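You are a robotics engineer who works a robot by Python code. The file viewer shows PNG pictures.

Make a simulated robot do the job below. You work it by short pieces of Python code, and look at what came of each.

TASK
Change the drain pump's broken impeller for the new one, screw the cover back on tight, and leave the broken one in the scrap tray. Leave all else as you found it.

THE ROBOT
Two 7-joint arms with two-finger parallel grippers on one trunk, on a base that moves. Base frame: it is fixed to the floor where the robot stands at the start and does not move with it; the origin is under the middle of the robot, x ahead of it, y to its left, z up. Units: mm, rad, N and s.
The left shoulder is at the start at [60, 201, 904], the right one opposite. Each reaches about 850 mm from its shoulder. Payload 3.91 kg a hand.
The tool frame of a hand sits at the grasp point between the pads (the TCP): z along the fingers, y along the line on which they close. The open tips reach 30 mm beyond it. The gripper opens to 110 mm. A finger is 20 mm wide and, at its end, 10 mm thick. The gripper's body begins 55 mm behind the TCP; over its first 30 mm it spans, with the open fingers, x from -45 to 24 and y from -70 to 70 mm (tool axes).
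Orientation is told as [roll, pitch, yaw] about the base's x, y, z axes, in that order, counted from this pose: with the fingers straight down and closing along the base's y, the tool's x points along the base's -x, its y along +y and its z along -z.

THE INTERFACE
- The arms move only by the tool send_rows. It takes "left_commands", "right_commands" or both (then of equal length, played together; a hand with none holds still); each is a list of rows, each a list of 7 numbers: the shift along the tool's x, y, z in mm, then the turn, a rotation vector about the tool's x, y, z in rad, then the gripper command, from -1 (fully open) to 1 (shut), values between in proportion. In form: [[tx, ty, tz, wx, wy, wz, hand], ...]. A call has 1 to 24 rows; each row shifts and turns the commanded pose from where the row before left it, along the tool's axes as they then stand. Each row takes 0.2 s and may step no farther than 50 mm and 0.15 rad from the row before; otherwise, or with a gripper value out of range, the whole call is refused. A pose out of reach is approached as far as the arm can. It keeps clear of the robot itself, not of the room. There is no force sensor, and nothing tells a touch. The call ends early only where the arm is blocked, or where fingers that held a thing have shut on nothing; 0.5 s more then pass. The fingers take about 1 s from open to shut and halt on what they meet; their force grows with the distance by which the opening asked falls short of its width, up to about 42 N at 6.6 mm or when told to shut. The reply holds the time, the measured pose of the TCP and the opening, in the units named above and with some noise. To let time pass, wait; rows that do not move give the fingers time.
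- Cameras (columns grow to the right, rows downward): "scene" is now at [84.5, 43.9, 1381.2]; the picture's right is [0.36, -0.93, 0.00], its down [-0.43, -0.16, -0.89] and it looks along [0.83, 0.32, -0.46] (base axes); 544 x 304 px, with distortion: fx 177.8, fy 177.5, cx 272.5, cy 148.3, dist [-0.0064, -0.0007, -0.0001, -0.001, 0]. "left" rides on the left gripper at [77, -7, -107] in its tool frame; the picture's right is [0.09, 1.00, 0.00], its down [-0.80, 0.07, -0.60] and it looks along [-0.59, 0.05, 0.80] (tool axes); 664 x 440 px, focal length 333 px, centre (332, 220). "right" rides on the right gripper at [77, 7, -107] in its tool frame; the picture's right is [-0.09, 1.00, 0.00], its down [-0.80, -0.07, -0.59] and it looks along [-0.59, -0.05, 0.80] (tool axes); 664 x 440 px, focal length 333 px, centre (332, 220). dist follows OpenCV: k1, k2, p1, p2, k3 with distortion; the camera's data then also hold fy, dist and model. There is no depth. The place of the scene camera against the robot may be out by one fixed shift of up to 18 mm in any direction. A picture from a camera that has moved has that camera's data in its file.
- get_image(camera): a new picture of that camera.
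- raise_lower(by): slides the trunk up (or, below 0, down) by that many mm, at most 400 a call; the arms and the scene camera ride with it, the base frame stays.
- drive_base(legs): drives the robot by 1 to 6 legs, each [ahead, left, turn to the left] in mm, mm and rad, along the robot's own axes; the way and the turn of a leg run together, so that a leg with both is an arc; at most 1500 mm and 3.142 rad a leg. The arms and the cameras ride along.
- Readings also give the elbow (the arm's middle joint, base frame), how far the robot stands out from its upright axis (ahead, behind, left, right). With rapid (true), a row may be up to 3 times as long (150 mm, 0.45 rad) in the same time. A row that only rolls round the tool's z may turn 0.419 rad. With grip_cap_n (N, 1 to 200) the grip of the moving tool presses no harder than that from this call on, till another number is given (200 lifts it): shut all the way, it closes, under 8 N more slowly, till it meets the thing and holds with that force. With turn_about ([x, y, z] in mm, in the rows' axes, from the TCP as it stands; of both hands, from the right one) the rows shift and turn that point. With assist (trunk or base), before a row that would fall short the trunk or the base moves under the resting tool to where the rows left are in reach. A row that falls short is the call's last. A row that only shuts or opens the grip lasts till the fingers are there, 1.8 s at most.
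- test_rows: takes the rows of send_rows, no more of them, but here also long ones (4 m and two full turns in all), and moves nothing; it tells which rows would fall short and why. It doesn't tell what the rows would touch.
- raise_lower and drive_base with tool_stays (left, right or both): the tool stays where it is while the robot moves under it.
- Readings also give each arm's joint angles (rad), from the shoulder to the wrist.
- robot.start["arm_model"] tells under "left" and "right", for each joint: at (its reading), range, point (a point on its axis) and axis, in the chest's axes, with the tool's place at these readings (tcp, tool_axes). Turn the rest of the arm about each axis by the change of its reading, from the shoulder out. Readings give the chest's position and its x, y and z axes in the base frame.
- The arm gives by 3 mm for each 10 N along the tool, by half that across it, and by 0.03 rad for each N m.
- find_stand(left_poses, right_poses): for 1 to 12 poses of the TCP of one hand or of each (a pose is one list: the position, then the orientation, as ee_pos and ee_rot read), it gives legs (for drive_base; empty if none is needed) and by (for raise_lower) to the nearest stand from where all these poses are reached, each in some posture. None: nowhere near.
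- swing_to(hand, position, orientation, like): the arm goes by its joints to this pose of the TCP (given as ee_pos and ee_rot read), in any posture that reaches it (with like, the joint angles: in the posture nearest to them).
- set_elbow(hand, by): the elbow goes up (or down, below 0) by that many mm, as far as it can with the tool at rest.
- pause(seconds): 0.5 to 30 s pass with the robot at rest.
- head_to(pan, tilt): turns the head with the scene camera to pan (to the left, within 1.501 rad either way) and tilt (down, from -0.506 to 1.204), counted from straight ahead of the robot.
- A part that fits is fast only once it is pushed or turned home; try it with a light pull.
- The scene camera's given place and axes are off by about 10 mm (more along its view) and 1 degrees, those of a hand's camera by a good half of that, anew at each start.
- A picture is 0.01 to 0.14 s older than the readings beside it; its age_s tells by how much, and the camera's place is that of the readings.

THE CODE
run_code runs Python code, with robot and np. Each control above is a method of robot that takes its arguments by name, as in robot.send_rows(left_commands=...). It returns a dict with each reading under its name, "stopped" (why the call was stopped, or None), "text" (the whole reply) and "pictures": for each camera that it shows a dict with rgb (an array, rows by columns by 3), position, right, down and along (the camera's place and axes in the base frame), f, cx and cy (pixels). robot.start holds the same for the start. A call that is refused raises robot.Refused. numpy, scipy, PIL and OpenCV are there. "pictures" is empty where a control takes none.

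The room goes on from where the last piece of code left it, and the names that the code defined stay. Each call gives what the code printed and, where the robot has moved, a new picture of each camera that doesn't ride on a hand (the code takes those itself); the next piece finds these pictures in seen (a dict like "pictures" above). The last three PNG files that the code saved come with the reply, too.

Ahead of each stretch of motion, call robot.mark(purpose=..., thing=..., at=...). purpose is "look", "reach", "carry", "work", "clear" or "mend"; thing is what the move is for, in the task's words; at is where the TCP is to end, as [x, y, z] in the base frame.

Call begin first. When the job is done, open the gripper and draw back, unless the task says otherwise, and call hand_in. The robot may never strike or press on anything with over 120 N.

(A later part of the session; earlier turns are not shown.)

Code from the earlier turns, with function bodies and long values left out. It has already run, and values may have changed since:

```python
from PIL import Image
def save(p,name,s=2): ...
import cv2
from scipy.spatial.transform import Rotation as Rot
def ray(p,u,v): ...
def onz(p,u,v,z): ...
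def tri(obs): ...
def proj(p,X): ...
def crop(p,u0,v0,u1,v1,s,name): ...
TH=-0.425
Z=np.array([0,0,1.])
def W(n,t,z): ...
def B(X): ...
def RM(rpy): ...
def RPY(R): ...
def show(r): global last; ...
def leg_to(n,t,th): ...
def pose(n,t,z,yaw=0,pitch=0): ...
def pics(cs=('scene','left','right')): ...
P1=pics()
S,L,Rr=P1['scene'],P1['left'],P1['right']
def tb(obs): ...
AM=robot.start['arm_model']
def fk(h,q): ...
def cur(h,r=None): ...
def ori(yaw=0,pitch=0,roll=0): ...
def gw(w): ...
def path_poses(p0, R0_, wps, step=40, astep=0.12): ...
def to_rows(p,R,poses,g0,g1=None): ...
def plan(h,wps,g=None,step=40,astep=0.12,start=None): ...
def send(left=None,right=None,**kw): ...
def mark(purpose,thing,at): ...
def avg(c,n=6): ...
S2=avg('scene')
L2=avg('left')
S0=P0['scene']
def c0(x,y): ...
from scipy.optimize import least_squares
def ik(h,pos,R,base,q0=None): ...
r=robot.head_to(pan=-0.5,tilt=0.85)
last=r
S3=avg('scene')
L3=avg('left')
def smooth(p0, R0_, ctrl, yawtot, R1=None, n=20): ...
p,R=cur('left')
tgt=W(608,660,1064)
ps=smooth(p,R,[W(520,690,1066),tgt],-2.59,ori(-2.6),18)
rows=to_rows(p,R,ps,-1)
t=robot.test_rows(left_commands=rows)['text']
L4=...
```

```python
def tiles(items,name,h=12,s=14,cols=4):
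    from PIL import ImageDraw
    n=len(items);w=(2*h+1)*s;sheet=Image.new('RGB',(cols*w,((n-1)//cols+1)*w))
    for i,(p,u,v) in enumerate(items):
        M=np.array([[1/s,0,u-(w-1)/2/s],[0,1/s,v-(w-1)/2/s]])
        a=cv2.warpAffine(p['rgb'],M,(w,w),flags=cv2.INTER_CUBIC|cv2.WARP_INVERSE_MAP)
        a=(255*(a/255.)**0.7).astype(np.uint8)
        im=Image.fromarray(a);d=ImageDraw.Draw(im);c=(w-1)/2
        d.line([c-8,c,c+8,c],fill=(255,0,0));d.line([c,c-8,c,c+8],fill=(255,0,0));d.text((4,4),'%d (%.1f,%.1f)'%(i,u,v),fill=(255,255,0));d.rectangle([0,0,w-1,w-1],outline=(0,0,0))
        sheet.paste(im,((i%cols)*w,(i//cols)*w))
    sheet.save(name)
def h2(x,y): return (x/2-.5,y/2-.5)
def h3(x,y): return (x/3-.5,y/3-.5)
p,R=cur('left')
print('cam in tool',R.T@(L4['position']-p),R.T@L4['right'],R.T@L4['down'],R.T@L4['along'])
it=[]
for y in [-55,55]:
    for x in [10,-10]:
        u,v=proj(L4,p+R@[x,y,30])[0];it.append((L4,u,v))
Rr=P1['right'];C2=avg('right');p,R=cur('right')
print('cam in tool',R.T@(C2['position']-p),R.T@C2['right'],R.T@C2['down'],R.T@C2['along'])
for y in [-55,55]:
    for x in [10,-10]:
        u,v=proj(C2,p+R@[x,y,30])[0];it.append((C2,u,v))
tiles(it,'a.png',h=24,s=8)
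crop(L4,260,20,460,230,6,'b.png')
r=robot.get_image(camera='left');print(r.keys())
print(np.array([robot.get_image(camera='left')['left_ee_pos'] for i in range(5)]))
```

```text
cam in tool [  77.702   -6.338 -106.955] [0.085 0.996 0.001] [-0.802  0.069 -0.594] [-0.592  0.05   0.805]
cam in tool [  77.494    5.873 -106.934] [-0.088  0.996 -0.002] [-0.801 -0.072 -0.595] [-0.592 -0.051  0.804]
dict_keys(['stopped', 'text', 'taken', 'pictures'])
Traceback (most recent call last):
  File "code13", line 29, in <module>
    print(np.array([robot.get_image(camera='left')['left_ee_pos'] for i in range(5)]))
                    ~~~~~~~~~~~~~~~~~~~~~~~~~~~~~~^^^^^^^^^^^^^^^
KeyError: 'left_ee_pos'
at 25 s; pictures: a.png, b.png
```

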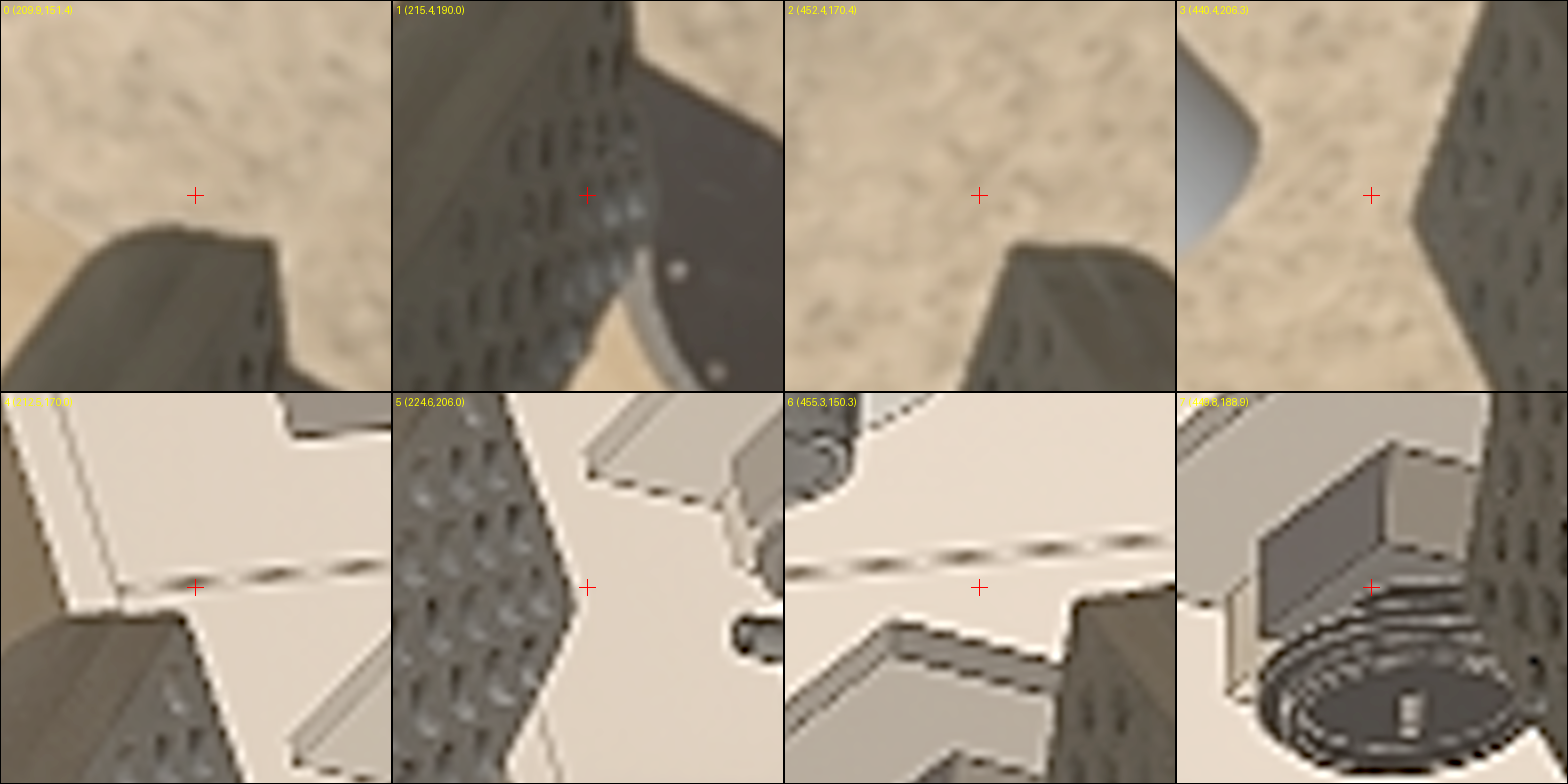

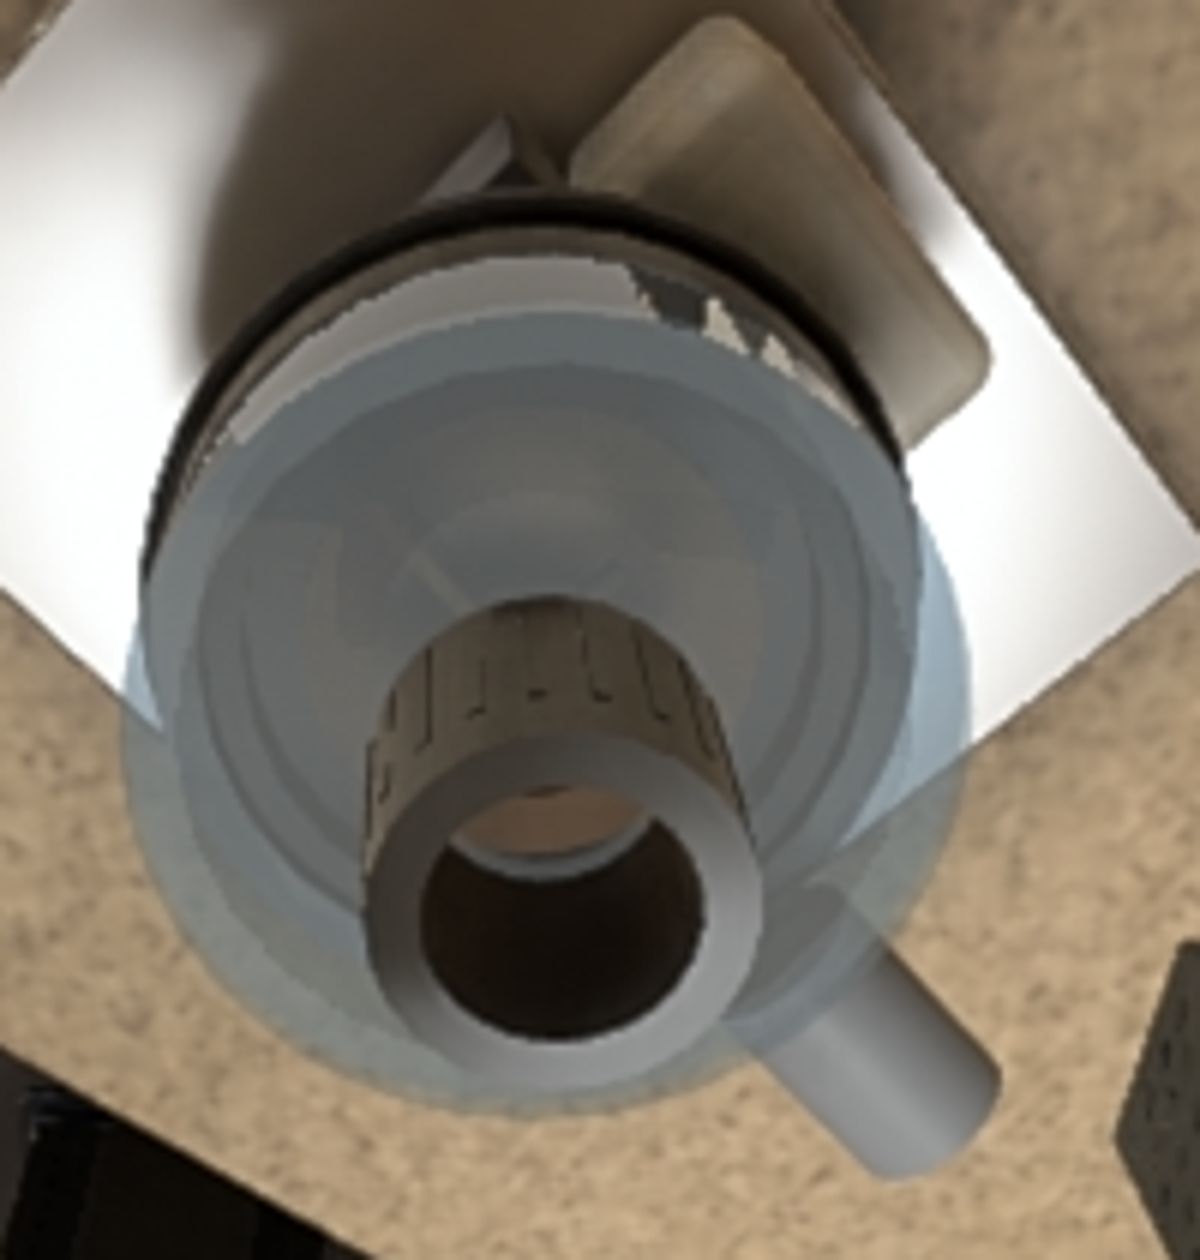

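```python
def mountR(s):
    a=np.radians(5)*s;b=np.radians(36.5)
    rt=np.array([np.sin(a),np.cos(a),0]);al=np.array([-np.sin(b)*np.cos(a),np.sin(b)*np.sin(a),np.cos(b)])
    return np.stack([rt,np.cross(al,rt),al],1)
MNT={'left':(np.array([77.3,-6.7,-107]),mountR(1)),'right':(np.array([77.3,6.7,-107]),mountR(-1))}
def camR(p):
    M=np.stack([p['right'],p['down'],p['along']],1);U,_,V=np.linalg.svd(M);return U@V
def mk(p,pos,M):
    q=dict(p);q.update(position=pos,right=M[:,0],down=M[:,1],along=M[:,2]);return q
def corr(p,d):
    M=camR(p);return mk(p,p['position']+M@d[:3],M@Rot.from_rotvec(d[3:6]/1000).as_matrix())
def toolof(p,h):
    R=camR(p)@MNT[h][1].T;return p['position']-R@MNT[h][0],R
def toolcam(h): return mk({'f':333.1,'cx':332.,'cy':220.},*MNT[h])
FING={'left':[(219.8,157.1),(224.1,193.4),(456.5,176.4),(445.4,209.7)],'right':[(211.1,173.1),(223.4,208.0),(467.2,151.9),(461.7,190)]}
SCR={'left':[h2(276,591),h2(474,602),h2(935,631),h2(1116,642)],'right':[h2(187,682),h2(398,671),h2(946,642),h2(1189,629)]}
V={'L2':('left',L2),'L3':('left',L3),'L4':('left',L4),'R1':('right',Rr),'S2':('scene',S2),'S3':('scene',S3)}
def s2(x,y): return (185+x/10-.5,125+y/10-.5)
OBS={'FR':{'L2':h2(197,139),'L3':h2(204,136),'R1':h2(852,336),'S2':s2(590,957)},
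'FL':{'L2':h2(504,224),'L3':h2(513,218),'R1':h2(1155,362),'L4':h2(443,164),'S2':s2(74,873)},
'BR':{'R1':h2(797,524),'L4':h2(924,225),'S2':s2(708,625)},
'BL':{'L2':h2(478,412),'L3':h2(486,409)},
'TC':{'L2':h2(571,44),'L3':h2(579,37),'R1':h2(1276,176),'L4':h2(313,265),'S2':h3(513,730),'S3':h3(561,667)},
'IN':{'L2':(40+450/6-.5,100+672/6-.5),'L3':h2(242,418),'L4':(260+563/6-.5,20+915/6-.5),'S2':s2(338,416),'S3':h3(672,470)}}
tiles([(V[v][1],*uv) for k in OBS for v,uv in OBS[k].items() if v[0]!='S'],'a.png',h=10,s=12,cols=6)
tiles([(L4,*uv) for uv in SCR['left']]+[(C2,*uv) for uv in SCR['right']],'b.png',h=16,s=10)
```

```text
at 25 s; pictures: a.png, b.png
```

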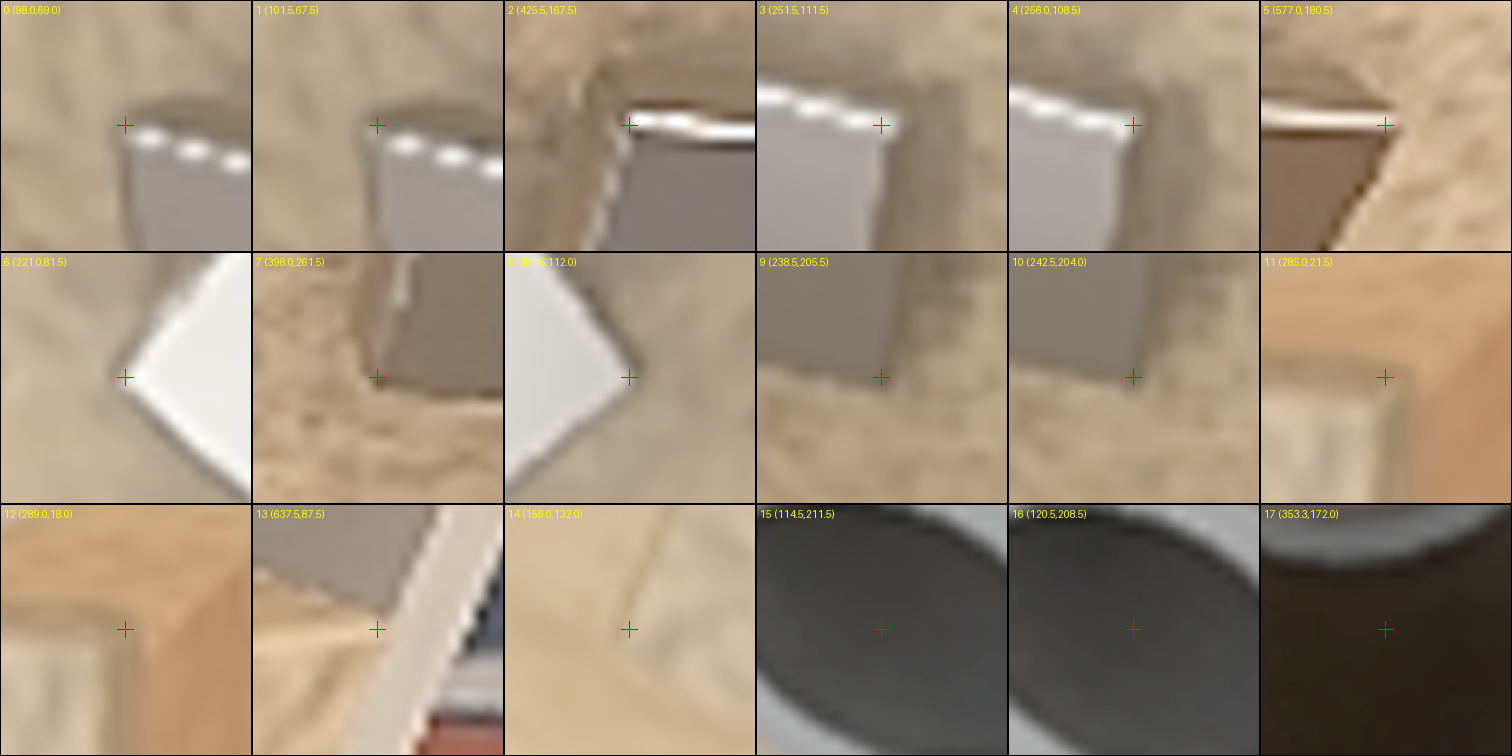

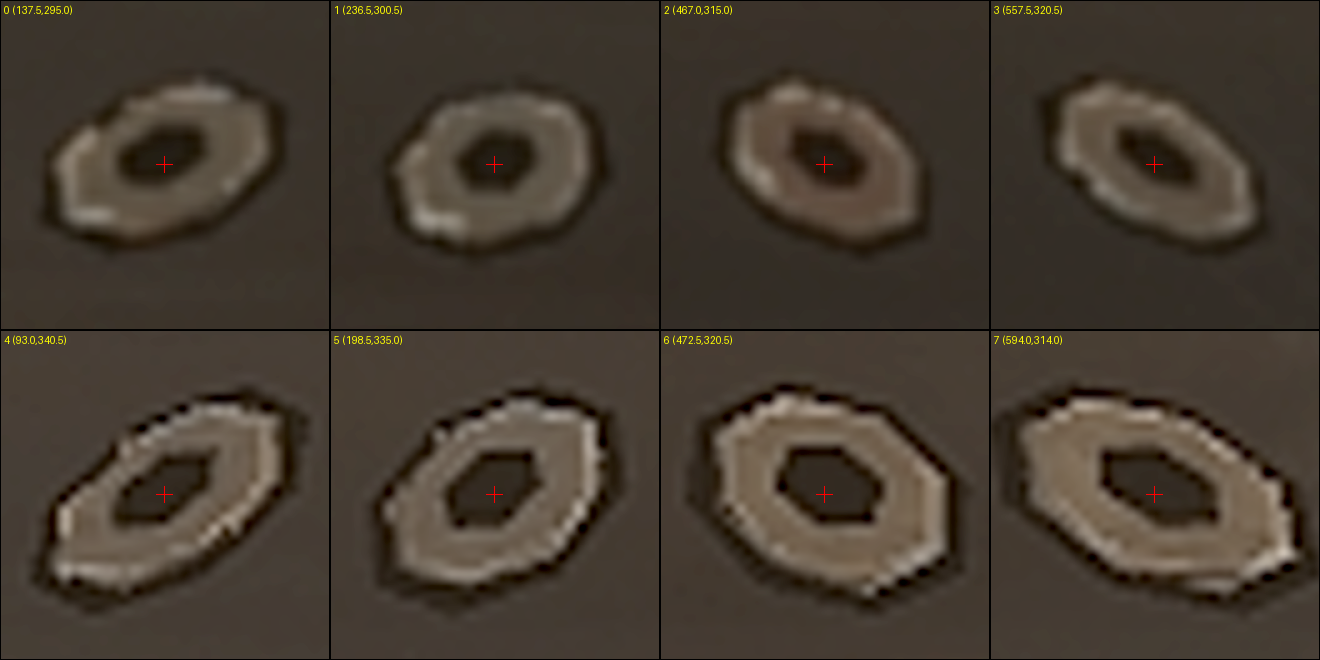

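```python
SCR={'left':[(137.3,294.2),(236.7,300.1),(467.3,314.3),(557.8,319.7)],'right':[(93.0,340.0),(198.4,334.5),(473.0,319.6),(594.5,313.2)]}
OBS['FL'].update(L2=(252.7,111.5),L3=(256.3,108.5),R1=(578.3,180.2),L4=(220.2,81.5))
OBS['BR'].update(R1=(397.5,262.2),L4=(462.2,112.0));OBS['BL'].update(L2=(239,206.3),L3=(242.8,204.6))
OBS['TC'].update(L2=(286.3,21.3),L3=(289.3,17.5),L4=(155.3,133),R1=(638.3,87.3))
def BA(V,OBS,plane=(),verbose=True):
    vs=list(V);ks=list(OBS);cams=['left','right','scene']
    X0=np.array([tri([(V[v][1],*uv) for v,uv in OBS[k].items()])[0] if k!='BL' else onz(L2,*OBS[k]['L2'],870) for k in ks])
    x0=np.r_[np.zeros(18),9,30,55,24,-65,20,40,860,np.zeros(6*len(vs)),X0.ravel()]
    def un(x):
        D={c:x[6*i:6*i+6] for i,c in enumerate(cams)}
        Vc={v:corr(corr(V[v][1],x[26+6*i:32+6*i]),D[V[v][0]]) for i,v in enumerate(vs)}
        return D,Vc,dict(zip(ks,x[26+6*len(vs):].reshape(-1,3)))
    def f(x):
        D,Vc,X=un(x);w,zt,yo,sx,sz,a,b,zb=x[18:26];r=[]
        for h in ['left','right']:
            c=corr(toolcam(h),D[h])
            r+=list(((proj(c,np.array([[w,-yo,zt],[-w,-yo,zt],[w,yo,zt],[-w,yo,zt]]))-FING[h])/0.7).ravel())
            r+=list(((proj(c,np.array([[sx,-b,sz],[sx,-a,sz],[sx,a,sz],[sx,b,sz]]))-SCR[h])/0.3).ravel())
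            r+=list(D[h]/[3.5,3.5,5,7,7,7])
        r+=list(D['scene']/[10,10,15,15,15,15])+[(zt-30)/1,(yo-55)/0.5]
        r+=list((x[26:26+6*len(vs)].reshape(-1,6)/[.5,.5,.5,1.5,1.5,1.5]).ravel())
        for k in ks:
            for v,uv in OBS[k].items(): r+=list((proj(Vc[v],X[k])[0]-uv)/0.6)
        r+=[(X[k][2]-X['FR'][2])/0.3 for k in ['FL','BR','BL']]
        r+=list((X['FR']+X['BL']-X['FL']-X['BR'])/0.3)
        for va,ua,vb,ub in plane:
            r+=list(((proj(Vc[vb],onzs(Vc[va],ua,zb))-ub)/0.7).ravel())
        r.append((zb-860)/20)
        return np.array(r)
    s=least_squares(f,x0,loss='soft_l1',f_scale=2);D,Vc,X=un(s.x)
    sd=np.sqrt(np.diag(np.linalg.inv(s.jac.T@s.jac)))
    if verbose:
        print('rms',np.sqrt(np.mean(s.fun**2)),'geom',s.x[18:26])
        for i,c in enumerate(cams):print(c,D[c].round(2),'+-',sd[6*i:6*i+6].round(2))
        for k in ks:print(k,B(X[k]).round(1),{v:(proj(Vc[v],X[k])[0]-uv).round(1).tolist() for v,uv in OBS[k].items()})
        for i,v in enumerate(vs):print(v,s.x[26+6*i:32+6*i].round(2))
        print(s.fun[:44].round(1))
    return D,Vc,X,s.x[25]
def onzs(p,uv,z):
    uv=np.atleast_2d(uv);d=np.outer((uv[:,0]-p['cx'])/p['f'],p['right'])+np.outer((uv[:,1]-p['cy'])/p['f'],p['down'])+p['along']
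    return p['position']+d*((z-p['position'][2])/d[:,2])[:,None]
D,Vc,X,ZB=BA(V,OBS)
print('plate centre',B((X['FR']+X['BL'])/2))
from PIL import ImageDraw
def circ(c,r,n=72,R=np.eye(3)):
    a=np.linspace(0,2*np.pi,n,endpoint=False);return np.asarray(c)+r*np.stack([np.cos(a),np.sin(a),0*a],1)@R.T
def over(p,curves,box,s,name,gam=1):
    a=(255*(p['rgb']/255.)**gam).astype(np.uint8)
    u0,v0,u1,v1=box;im=Image.fromarray(a).crop(box).resize(((u1-u0)*s,(v1-v0)*s),Image.BICUBIC);d=ImageDraw.Draw(im)
    for c,col in zip(curves,['red','lime','yellow','cyan','magenta','orange']*3):
        for u,v in proj(p,c):
            x,y=(u-u0+.5)*s,(v-v0+.5)*s;d.ellipse([x-1.5,y-1.5,x+1.5,y+1.5],fill=col)
    im.save(name)
def fitc(p,uvs,z):
    Q=onzs(p,np.array(uvs,float),z)[:,:2];A=np.c_[2*Q,np.ones(len(Q))];s=np.linalg.lstsq(A,(Q**2).sum(1),rcond=None)[0]
    r=np.sqrt(s[2]+s[:2]@s[:2]);return np.r_[s[:2],z],r,np.std(np.linalg.norm(Q-s[:2],axis=1))
def cc(pts,u0,v0,s): return [(u0+x/s-.5,v0+y/s-.5) for x,y in pts]
Lc=corr(L4,D['left'])
for z in [1018,1022]:
    c,r,e=fitc(Lc,cc([(420,915),(706,918),(563,786),(563,1042)],260,20,6),z);print('hole',B(c),r,e)
for z in [980,985,990,995]:
    c,r,e=fitc(Lc,cc([(122,720),(972,700),(550,311),(550,1118),(240,440),(862,428)],260,20,6),z);print('top',B(c),r,e)
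```

```text
rms 0.502422436433906 geom [  9.467  29.664  55.293  24.24  -64.006  24.491  44.652 860.   ]
left [-2.16 -0.3  -4.19 10.56 -5.77 -1.87] +- [0.35 0.69 1.32 2.41 1.96 0.95]
right [-1.59 -1.57  7.14  1.54 -8.07  2.34] +- [0.21 0.69 1.25 2.9  1.5  0.84]
scene [ 4.76  7.7   5.18 -4.39  1.19 12.22] +- [ 5.41  6.09  5.06 10.26  9.31  6.47]
FR [529.4 580.7 872. ] {'L2': [-0.2, -0.2], 'L3': [-0.0, 0.1], 'R1': [0.2, 0.0], 'S2': [-0.4, -0.2]}
FL [559.9 745.4 872.1] {'L2': [0.3, -0.4], 'L3': [0.3, -0.6], 'R1': [-0.2, 0.9], 'L4': [0.1, -0.1], 'S2': [0.6, -0.0]}
BR [664.2 554.7 872. ] {'R1': [0.0, -0.0], 'L4': [0.1, 0.0], 'S2': [-0.2, -0.3]}
BL [694.7 719.5 872.1] {'L2': [-0.3, 0.0], 'L3': [0.4, -0.2]}
TC [469.1 780.5 854.4] {'L2': [-0.3, 0.9], 'L3': [-0.4, 0.2], 'R1': [-0.3, -1.0], 'L4': [-0.7, -0.1], 'S2': [-0.4, 0.6], 'S3': [-0.1, -0.5]}
IN [ 612.4  649.3 1014.5] {'L2': [0.4, -0.2], 'L3': [-0.3, 0.5], 'L4': [-0.1, 0.1], 'S2': [0.3, 0.5], 'S3': [0.4, 0.0]}
L2 [-0.03 -0.05  0.22 -0.04 -0.29  0.11]
L3 [-0.13  0.12 -0.08 -0.   -0.22 -0.77]
L4 [-0.32  0.02 -0.25  0.3  -1.3   0.07]
R1 [-0.17 -0.11  0.05  0.19 -0.65 -0.62]
S2 [-0.05  0.12 -0.05 -0.67 -0.41 -0.15]
S3 [ 0.06 -0.1   0.06  0.62  0.42  0.26]
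[ 0.3  0.6  0.3 -0.7  0.4  0.1  0.  -0.2  0.3 -0.2 -0.3  0.3 -0.5 -0.2
  0.4  0.2 -0.6 -0.1 -0.8  1.5 -0.8 -0.3  0.3 -0.2  0.3  0.5  0.5 -0.3
 -0.3  0.2 -0.2  0.1  0.1 -0.4  0.3  0.3 -0.3  0.  -0.5 -0.4  1.4  0.2
 -1.2  0.3]
plate centre [612.033 650.082 872.053]
hole [ 613.749  649.891 1018.   ] 12.662996320797358 0.0016981265869261354
hole [ 615.291  651.345 1022.   ] 12.342999687117157 0.001655214563766117
top [612.412 648.747 980.   ] 44.234114051661386 0.16385017491147896
top [614.001 650.242 985.   ] 43.107354854881464 0.15967648011887614
top [615.59  651.736 990.   ] 41.98059565812021 0.15550278532628067
top [617.178 653.231 995.   ] 40.85383646136635 0.15132909053366866
at 25 s; pictures: none, as the robot has not moved
```

```python
AX=W(612.3,649.2,0)
def pose_now(h,n=8):
    p=avg(h,n);return toolof(p,h)
st=toolof(L4,'left');print(B(st[0]),RPY(st[1]))
tgt=AX+986*Z
mark('reach','drain pump cover',tgt)
send(left=plan('left',[(AX+1035*Z,ori(-2.68)),(tgt,ori(-2.7))],step=20,start=st))
L5=avg('left');st=toolof(L5,'left');print(B(st[0]),RPY(st[1]))
over(corr(L5,D['left']),[circ(AX+980*Z,44.2),circ(AX+1014.5*Z,12.9)],(132,0,532,300),3,'a.png')
```

```text
[ 611.317  658.457 1065.96 ] [ 0.004  0.002 -3.029]
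stopped: None t 27.0 base [389.3, 390.8, 0.084] chest [391.5, 389.0, 1019.3]
left B [609.8 651.5 986.3] rot [-0.006, -0.003, -3.123] w 110.1 q [-0.37, 0.846, 0.586, 1.41, -0.677, 1.351, -2.082] elbow [ 361.  826. 1259.]
right B [ 605.6   83.9 1078.5] rot [0.0, -0.899, -0.471] w 110.1 q [0.086, -0.85, -0.848, 2.014, -0.442, 0.634, -0.515] elbow [ 150.  197. 1237.]
[611.239 652.337 985.995] [-0.006 -0.002 -3.124]
at 27 s; pictures: scene, a.png
```

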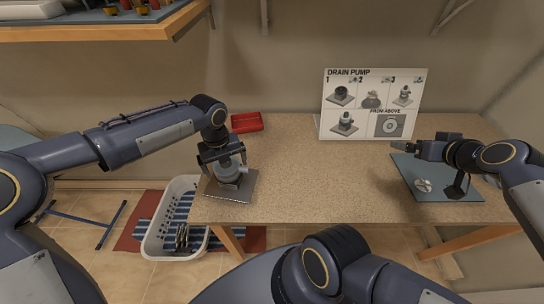

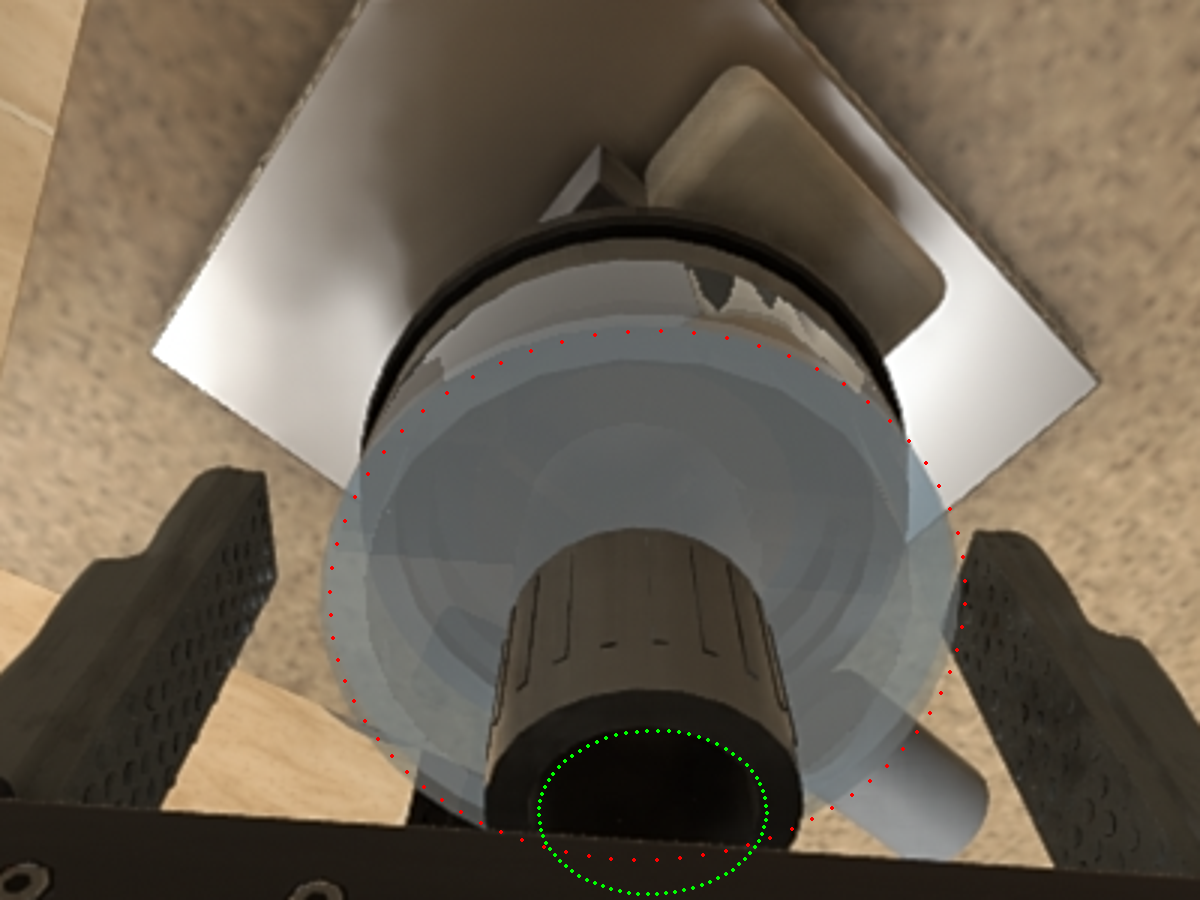

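```python
def edgefit(p,c,r,arc=(0,360),sign=0,w=4,n=90,R=np.eye(3),chan=None):
    # finds edge points near projected circle; returns pixels
    from scipy.ndimage import map_coordinates,gaussian_filter
    img=p['rgb'].astype(float);out=[]
    for a in np.radians(np.linspace(arc[0],arc[1],n,endpoint=False)):
        d=R@np.array([np.cos(a),np.sin(a),0]);t=R@np.array([-np.sin(a),np.cos(a),0])
        q,qt,qd=proj(p,np.array([c+r*d,c+r*d+0.2*t,c+(r+0.2)*d]));tt=qt-q;nn=np.array([tt[1],-tt[0]])/np.linalg.norm(tt)
        if nn@(qd-q)<0:nn=-nn
        s=np.arange(-w,w+.01,0.1);pts=q+np.outer(s,nn)
        if pts.min()<1 or pts[:,0].max()>662 or pts[:,1].max()>438:continue
        pr=np.stack([map_coordinates(img[...,k],[pts[:,1],pts[:,0]],order=1) for k in range(3)],1)
        g=gaussian_filter(pr,(6,0),order=(1,0),mode='nearest')
        m=np.linalg.norm(g,axis=1) if sign==0 else sign*g.sum(1)
        i=np.argmax(m)
        if 0<i<len(s)-1 and m[i]>0.4:out.append(pts[i])
    return np.array(out)
def rfit(p,uv,z):
    uv=np.array(uv)
    for k in range(5):
        c,r,e=fitc(p,uv,z);d=np.abs(np.linalg.norm(onzs(p,uv,z)-c,axis=1)-r);uv=uv[d<max(1.8*e,0.15)]
    return c,r,e,uv
V['L5']=('left',L5)
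OBS['FL']['L5']=cc([(150,352)],132,0,3)[0];OBS['BR']['L5']=cc([(1101,381)],132,0,3)[0]
OBS['MB']={'L5':cc([(600,146)],132,0,3)[0],'L4':cc([(505,117)],260,20,6)[0]}
D,Vc,X,ZB=BA(V,OBS)
for nm,pp in [('L4',L4),('L5',L5)]:
    pc=corr(pp,D['left']);uv=edgefit(pc,AX+980*Z,44.2,w=5)
    for z in [979,980,981]:
        c,r,e,u=rfit(pc,uv,z);tp,tR=toolof(pp,'left');print(nm,B(c),round(r,2),round(e,2),len(u),'tool',tR.T@(c-tp))
```

```text
rms 0.5002612216785962 geom [  9.442  29.644  55.166  23.994 -63.695  24.502  44.671 860.   ]
left [-2.26 -0.27 -3.82 10.91 -4.93 -1.98] +- [0.33 0.68 1.27 2.33 1.83 0.94]
right [-1.57 -1.54  7.5   1.93 -8.06  2.29] +- [0.2  0.69 1.21 2.8  1.45 0.83]
scene [ 4.52  7.83  5.33 -4.36  1.2  11.89] +- [ 5.4   6.1   5.04 10.25  9.28  6.45]
FR [529.7 580.9 871.3] {'L2': [-0.2, -0.2], 'L3': [-0.0, 0.1], 'R1': [0.2, 0.0], 'S2': [-0.4, -0.2]}
FL [560.1 745.8 871.4] {'L2': [0.3, -0.4], 'L3': [0.4, -0.6], 'R1': [-0.2, 0.8], 'L4': [0.1, -0.2], 'S2': [0.6, -0.0], 'L5': [0.1, 0.1]}
BR [664.6 555.  871.3] {'R1': [0.1, -0.0], 'L4': [0.2, -0.0], 'S2': [-0.2, -0.3], 'L5': [0.0, 0.1]}
BL [695.  719.9 871.4] {'L2': [-0.2, 0.0], 'L3': [0.4, -0.2]}
TC [469.3 780.8 853.8] {'L2': [-0.3, 0.9], 'L3': [-0.4, 0.2], 'R1': [-0.3, -1.0], 'L4': [-0.7, -0.0], 'S2': [-0.4, 0.6], 'S3': [-0.1, -0.5]}
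IN [ 612.6  649.7 1014.1] {'L2': [0.4, -0.2], 'L3': [-0.3, 0.5], 'L4': [-0.1, 0.1], 'S2': [0.3, 0.5], 'S3': [0.3, -0.0]}
MB [649.  679.  875.8] {'L5': [0.1, 0.1], 'L4': [-0.1, -0.1]}
L2 [ 0.03 -0.05  0.22 -0.09 -0.08  0.2 ]
L3 [-0.08  0.12 -0.08 -0.05 -0.02 -0.67]
L4 [-0.44 -0.28 -0.41  1.2  -1.6  -0.1 ]
R1 [-0.13 -0.11  0.05  0.18 -0.5  -0.68]
S2 [-0.05  0.12 -0.05 -0.7  -0.41 -0.16]
S3 [ 0.06 -0.11  0.06  0.66  0.43  0.27]
L5 [ 0.26  0.38  0.17 -0.84  0.57  0.23]
[ 0.1  0.5  0.1 -0.8  0.3  0.1 -0.1 -0.2  0.1 -0.2 -0.1  0.3 -0.4 -0.3
  0.3  0.2 -0.6 -0.1 -0.8  1.6 -0.7 -0.3  0.2 -0.2  0.2  0.5  0.5 -0.3
 -0.3  0.2 -0.2  0.1  0.1 -0.4  0.3  0.3 -0.3  0.  -0.4 -0.4  1.5  0.3
 -1.2  0.3]
L4 [611.743 648.266 979.   ] 44.4 0.17 57 tool [-5.045  8.609 86.986]
L4 [612.062 648.566 980.   ] 44.18 0.16 57 tool [-4.615  8.519 85.986]
L4 [612.381 648.866 981.   ] 43.95 0.16 57 tool [-4.186  8.429 84.987]
L5 [611.569 650.067 979.   ] 44.76 0.23 54 tool [-0.662  2.234  6.983]
L5 [612.152 650.445 980.   ] 44.37 0.23 54 tool [0.025 2.137 5.982]
L5 [612.735 650.822 981.   ] 43.99 0.23 54 tool [0.712 2.039 4.982]
at 27 s; pictures: none, as the robot has not moved
```

```python
CMD={'left':toolof(L5,'left'),'right':pose_now('right')}
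def integ(h,rows):
    p,R=CMD[h]
    for w in rows: p=p+R@np.array(w[:3]);R=R@Rot.from_rotvec(w[3:6]).as_matrix()
    CMD[h]=(p,R)
def go(left=None,right=None,**kw):
    r=send(left,right,**kw)
    for h,rows in [('left',left),('right',right)]:
        if rows:
            if r['stopped']: CMD[h]=cur(h);print(r['text'][:400])
            else: integ(h,rows)
    return r
def mv(h,wps,g=None,step=40,astep=0.12): return plan(h,wps,g,step,astep,start=CMD[h])
def look(h,n=8):
    p=avg(h,n);tp,tR=toolof(p,h);cp,cR=CMD[h]
    print(h,'meas',B(tp).round(2),'rpy',(RPY(tR)-[0,0,TH]).round(4),'err',B(tp-cp).round(2),'rot err mrad',(1000*B(Rot.from_matrix(tR@cR.T).as_rotvec())).round(1))
    return p
p,R=CMD['left'];tgt=p+R@[0.3,2.1,0]
mark('reach','drain pump cover',tgt)
go(left=mv('left',[(tgt,ori(-2.7))])+[[0,0,0,0,0,0,1],[0,0,0,0,0,0,1]])
L6=look('left');S6=avg('scene');crop(L6,132,0,532,300,3,'a.png')
```

```text
stopped: None t 28.6 base [389.3, 390.8, 0.084] chest [391.3, 389.1, 1019.2]
left B [610.  649.  986.1] rot [-0.002, -0.002, -3.122] w 87.1 q [-0.374, 0.848, 0.586, 1.41, -0.677, 1.347, -2.077] elbow [ 361.  828. 1261.]
right B [ 605.3   84.  1078.7] rot [0.0, -0.899, -0.47] w 110.1 q [0.086, -0.85, -0.848, 2.014, -0.442, 0.634, -0.515] elbow [ 150.  197. 1237.]
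left meas [610.93 649.75 984.52] rpy [-0.002 -0.001 -2.698] err [-1.48 -0.82 -1.46] rot err mrad [1.5 1.2 2.1]
at 29 s; pictures: scene, a.png
```

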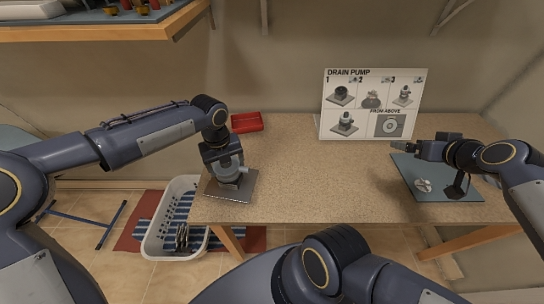

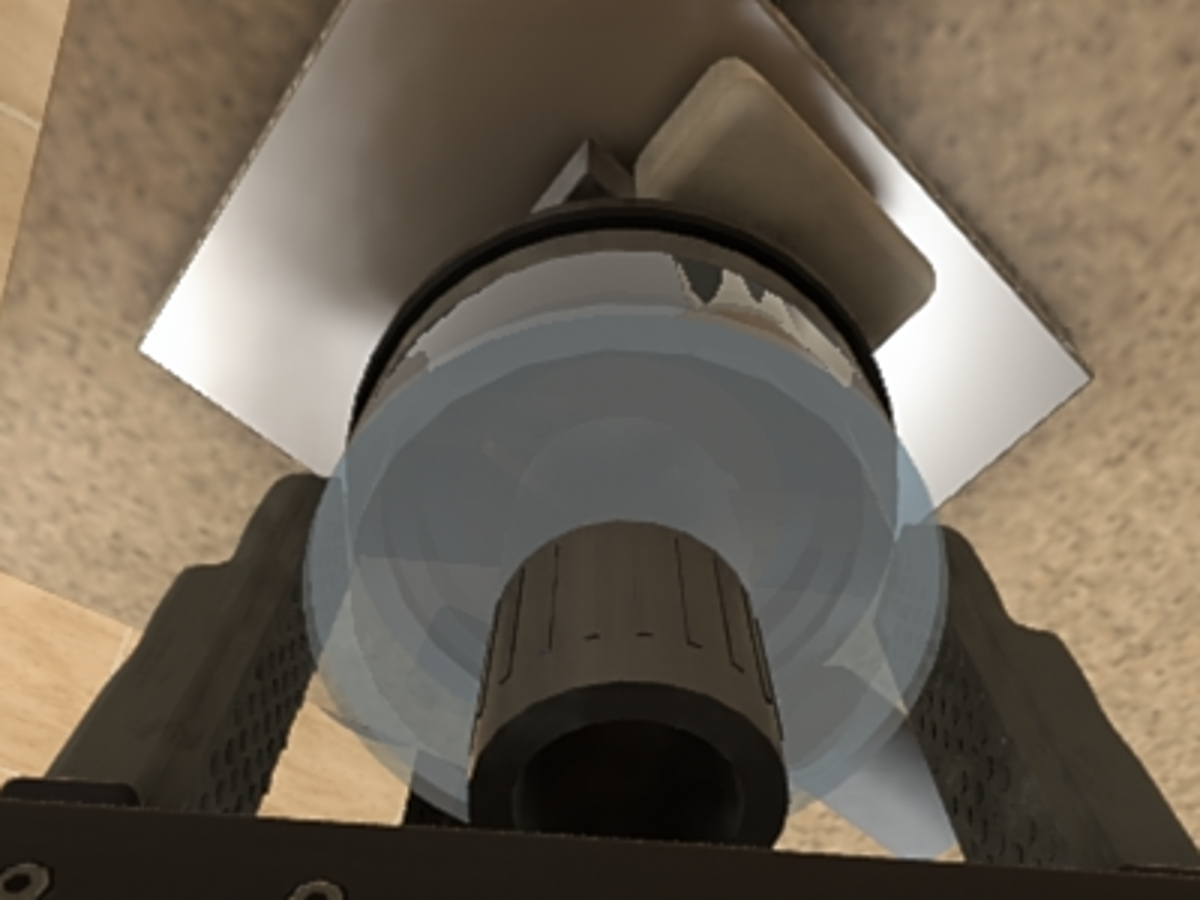

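```python
print(np.array([robot.get_image(camera='left')['pictures']['left']['position'] for i in range(4)]))
GRIP0=CMD['left']
mark('work','drain pump cover',CMD['left'][0])
go(left=[[0,0,0,0,0,-0.05,1]]*4)
L7=look('left');S7=avg('scene');crop(L7,132,0,532,300,3,'a.png')
PL=np.array([X[k] for k in ['FR','FL','BL','BR']])
def poly(Q,n=15): return np.concatenate([np.linspace(Q[i],Q[(i+1)%len(Q)],n,endpoint=False) for i in range(len(Q))])
over(corr(L7,D['left']),[poly(PL)],(132,0,532,300),3,'a.png')
```

```text
[[ 901.7  348.  1091.5]
 [ 901.7  348.  1091.5]
 [ 901.7  348.  1091.5]
 [ 901.7  348.  1091.5]]
stopped: None t 29.9 base [389.3, 390.7, 0.084] chest [390.5, 387.5, 1018.8]
left B [610.2 648.6 986.3] rot [-0.002, 0.001, -2.931] w 87.1 q [-0.394, 0.84, 0.548, 1.41, -0.649, 1.333, -1.902] elbow [ 360.  818. 1265.]
right B [ 604.7   83.8 1077.9] rot [0.002, -0.898, -0.472] w 110.1 q [0.086, -0.85, -0.848, 2.016, -0.442, 0.634, -0.515] elbow [ 150.  197. 1237.]
left meas [610.88 649.01 984.56] rpy [-0.001  0.    -2.505] err [-1.52 -1.56 -1.42] rot err mrad [ 1.3  0.4 -5.4]
at 30 s; pictures: scene, a.png
```

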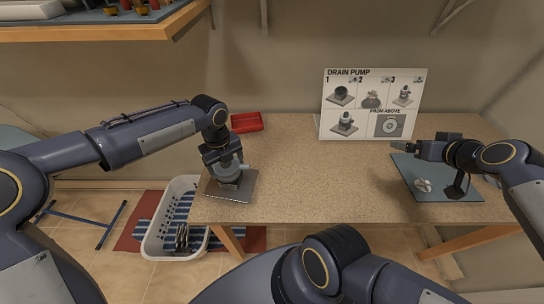

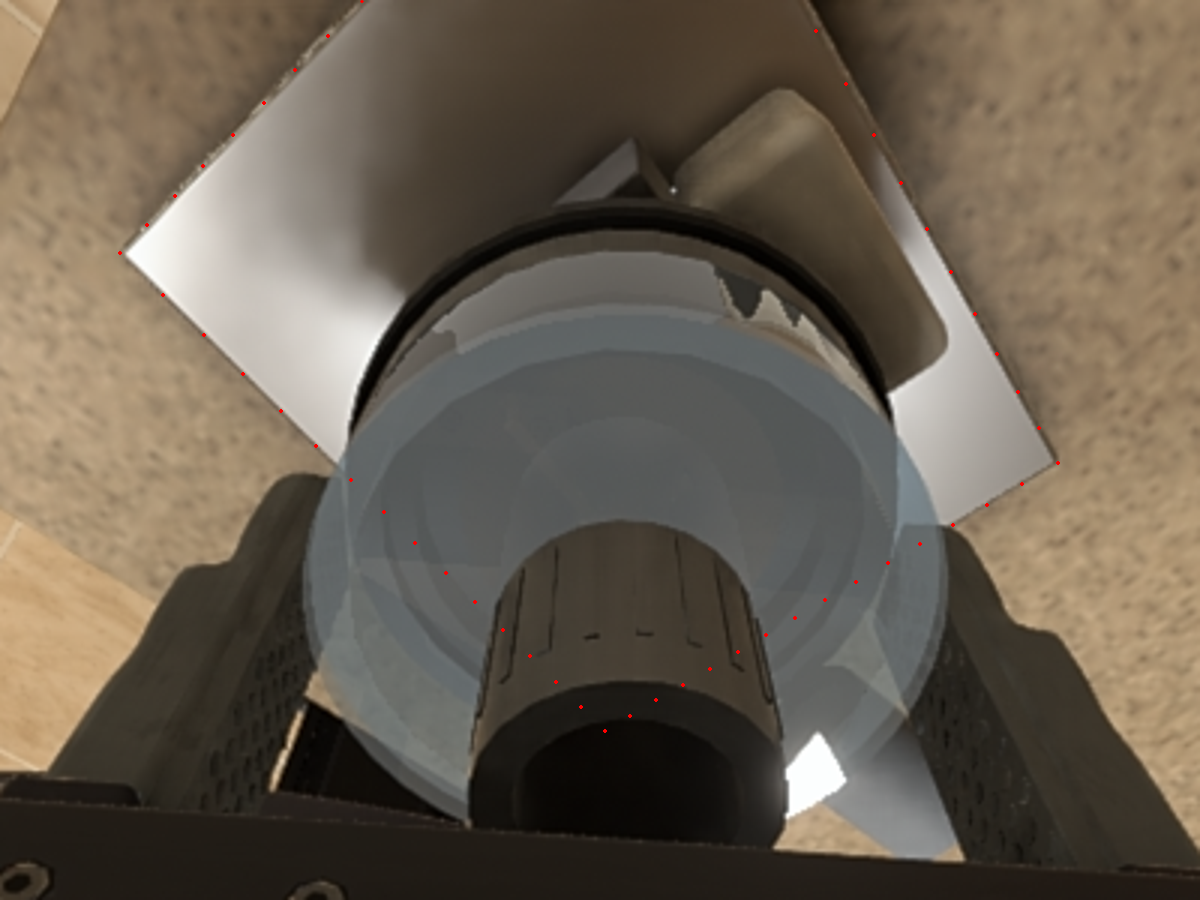

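```python
mark('work','drain pump cover',CMD['left'][0]+2*Z)
go(left=[[0,0,-0.18,0,0,-0.22,1]]*10)
L8=look('left')
over(corr(L8,D['left']),[poly(PL)],(132,0,532,300),3,'a.png')
```

```text
stopped: None t 32.2 base [389.4, 390.8, 0.084] chest [392.1, 387.4, 1018.1]
left B [615.  649.5 987.6] rot [-0.001, -0.007, -0.721] w 87.1 q [-0.682, 0.771, 0.068, 1.401, -0.323, 1.22, 0.082] elbow [ 339.  761. 1298.]
right B [ 607.2   84.4 1077.5] rot [-0.001, -0.9, -0.469] w 110.1 q [0.087, -0.85, -0.845, 2.016, -0.442, 0.634, -0.515] elbow [ 151.  197. 1232.]
left meas [616.   648.9  987.21] rpy [-0.004 -0.006 -0.295] err [ 3.59 -1.67 -0.57] rot err mrad [-5.9 -4.2  4.5]
at 32 s; pictures: scene, a.png
```

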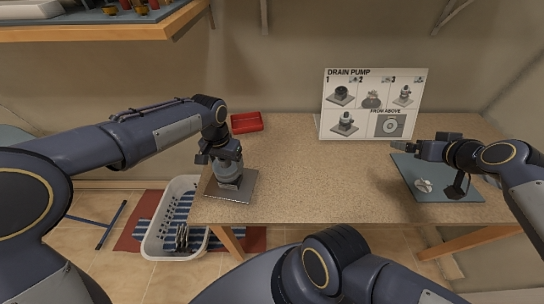

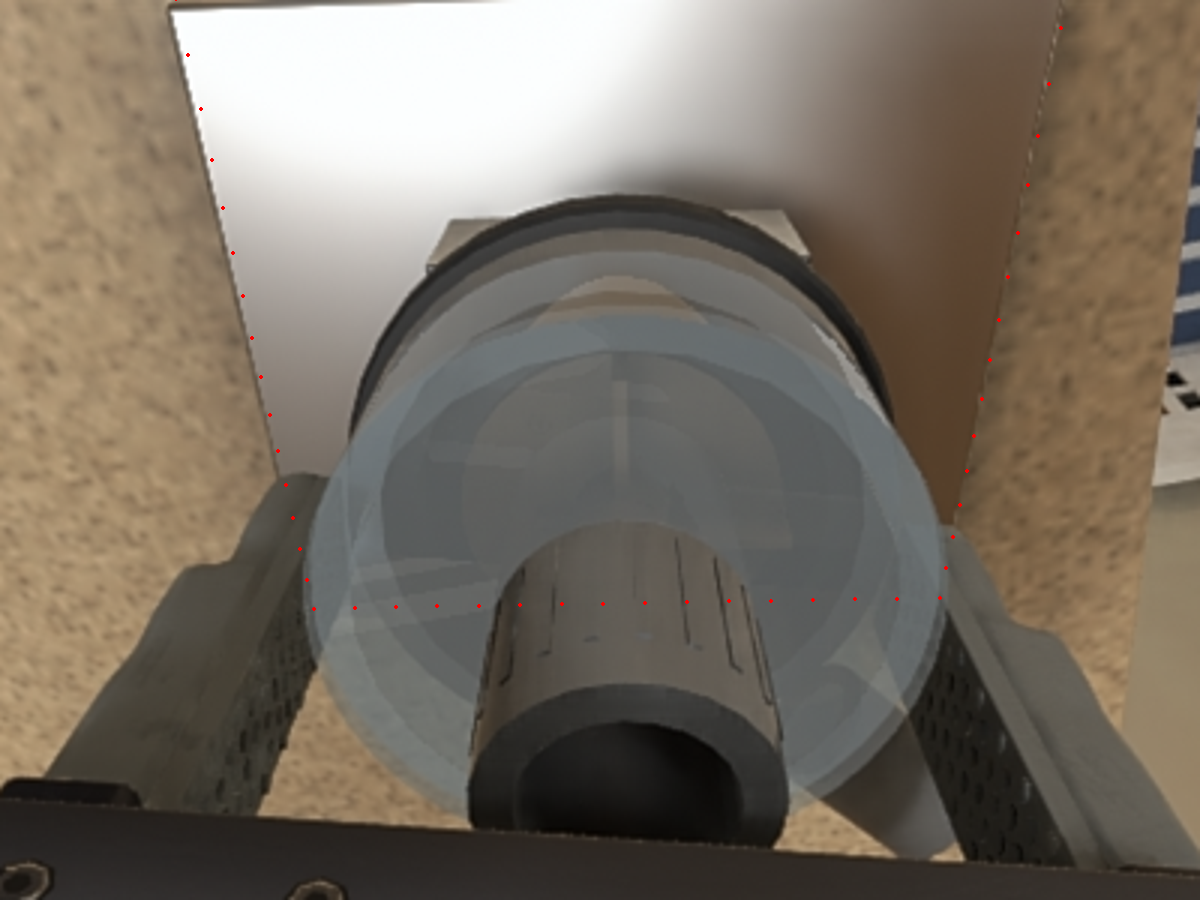

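```python
rows=[[0,0,-0.21,0,0,-0.23,1]]*12+[[0,0,-1.5,0,0,0,1]]*2
t=robot.test_rows(left_commands=rows)['text'];print(t)
if 'every row' in t:
    mark('work','drain pump cover',CMD['left'][0]+5.5*Z)
    go(left=rows)
    L9=look('left')
    over(corr(L9,D['left']),[poly(PL)],(132,0,532,300),3,'a.png')
    Image.fromarray(np.concatenate([p['rgb'][50:130,315:365] for p in [L6,L7,L8,L9]],1)).resize((1600,640),Image.BICUBIC).save('b.png')
```

```text
every row is in reach
stopped: None t 35.1 base [389.3, 390.8, 0.084] chest [390.0, 387.5, 1017.1]
left B [609.3 651.6 988.8] rot [0.0, 0.0, 2.043] w 87.1 q [-1.077, 0.838, -0.583, 1.41, 0.147, 1.199, 2.51] elbow [ 318.  666. 1309.]
right B [ 605.7   84.4 1077.6] rot [-0.001, -0.9, -0.469] w 110.1 q [0.086, -0.85, -0.846, 2.014, -0.442, 0.634, -0.515] elbow [ 151.  198. 1235.]
left meas [610.84 650.06 988.22] rpy [-0.002  0.001  2.469] err [-1.57 -0.51 -5.08] rot err mrad [ 0.8 -1.7  8.6]
at 35 s; pictures: scene, a.png, b.png
```

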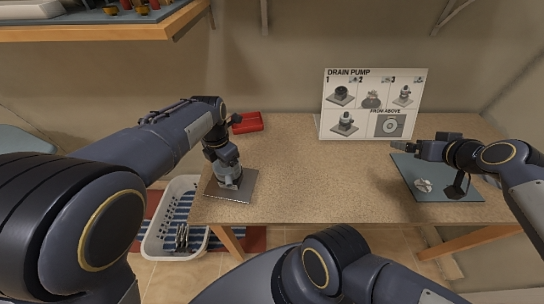

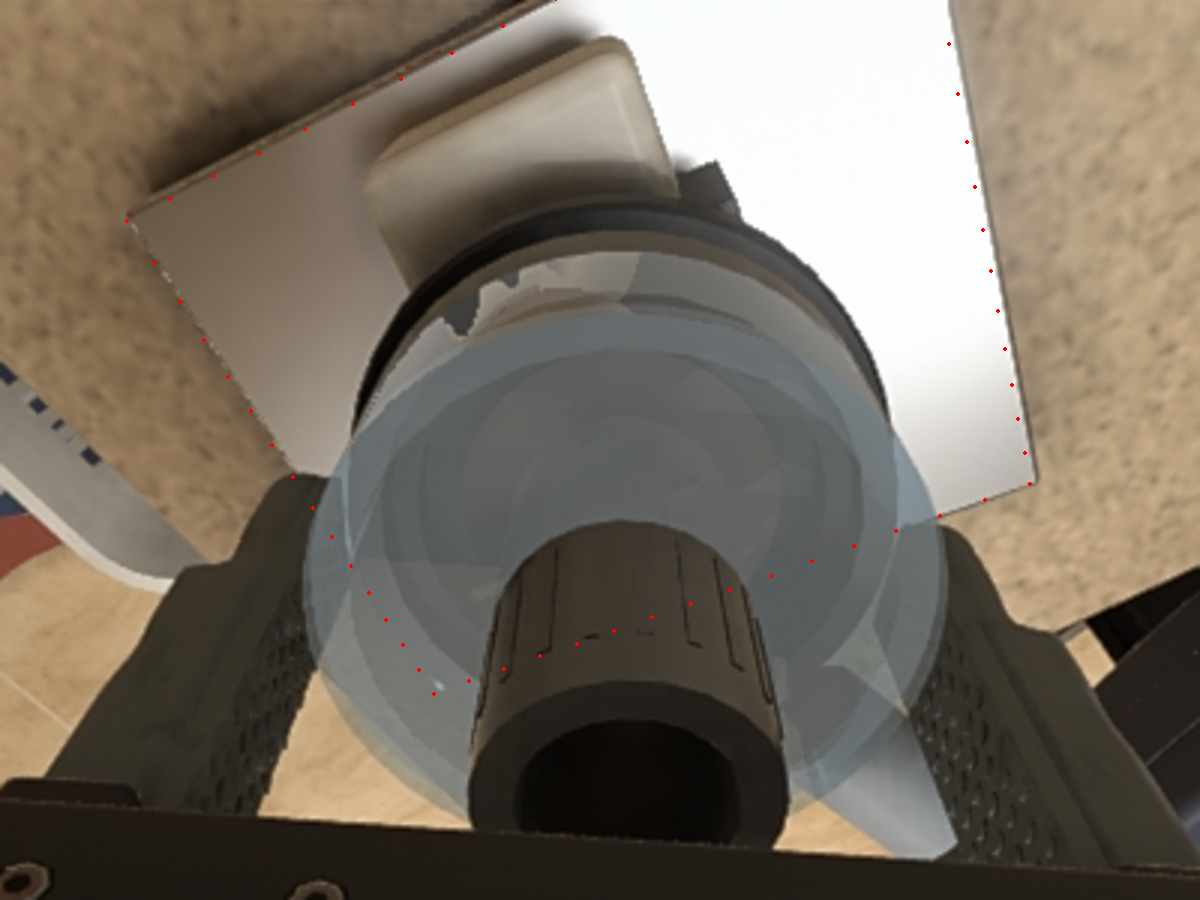

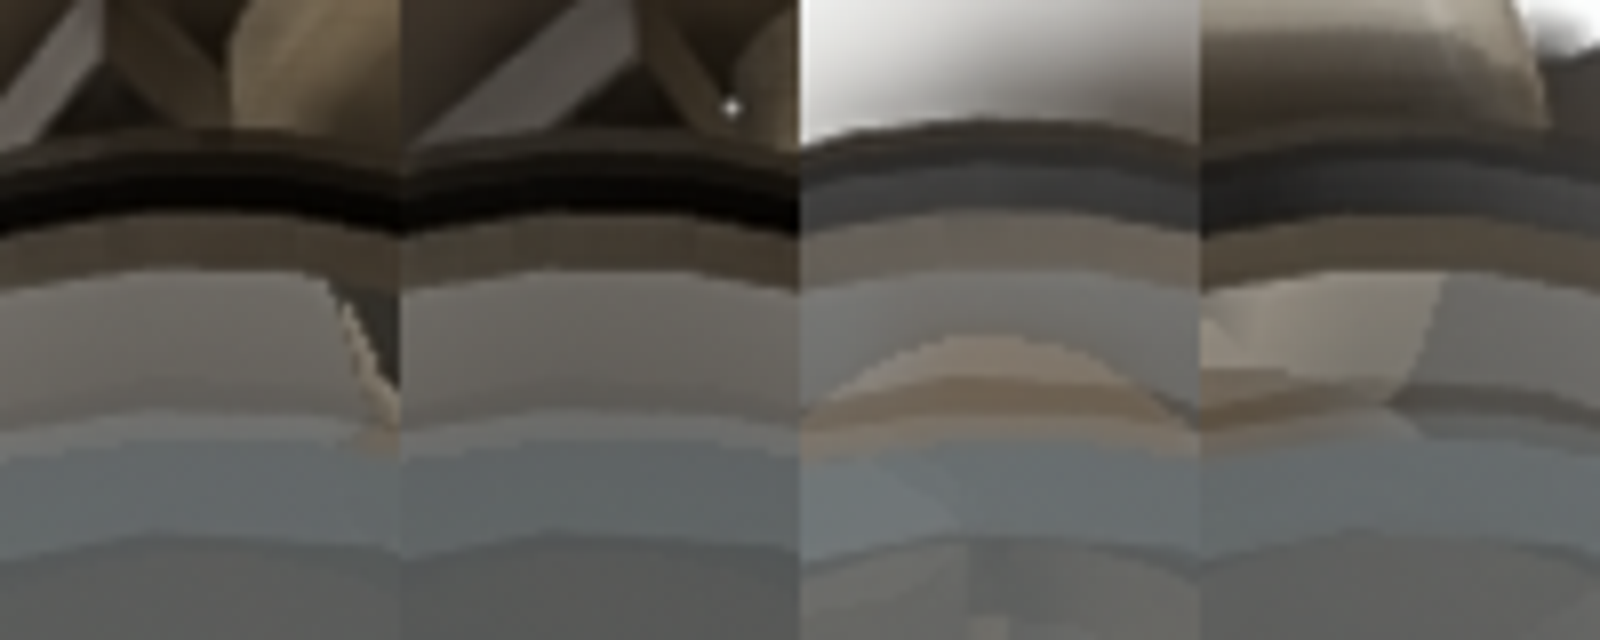

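```python
print(robot.test_rows(left_commands=[[0,0,0,0,0,-0.15,1]]*16)['text'])
print(robot.test_rows(left_commands=[[0,0,0,0,0,0.35,1]]*22)['text'])
```

```text
left hand would fall short: row 9, 10, 11, 12, 13, 14, 15, 16 (row 9: joint 7 at its end (1 is at the shoulder); short by 0.0 mm and 0.157 rad; another posture of the arm reaches the last pose; with assist the robot looks for a place from which the rows are in reach)
left hand would fall short: row 19, 20, 21, 22 (row 19: joint 6, 7 at its end (1 is at the shoulder); short by 1.0 mm and 0.227 rad; another posture of the arm reaches the last pose; with assist the robot looks for a place from which the rows are in reach)
at 35 s; pictures: scene
```

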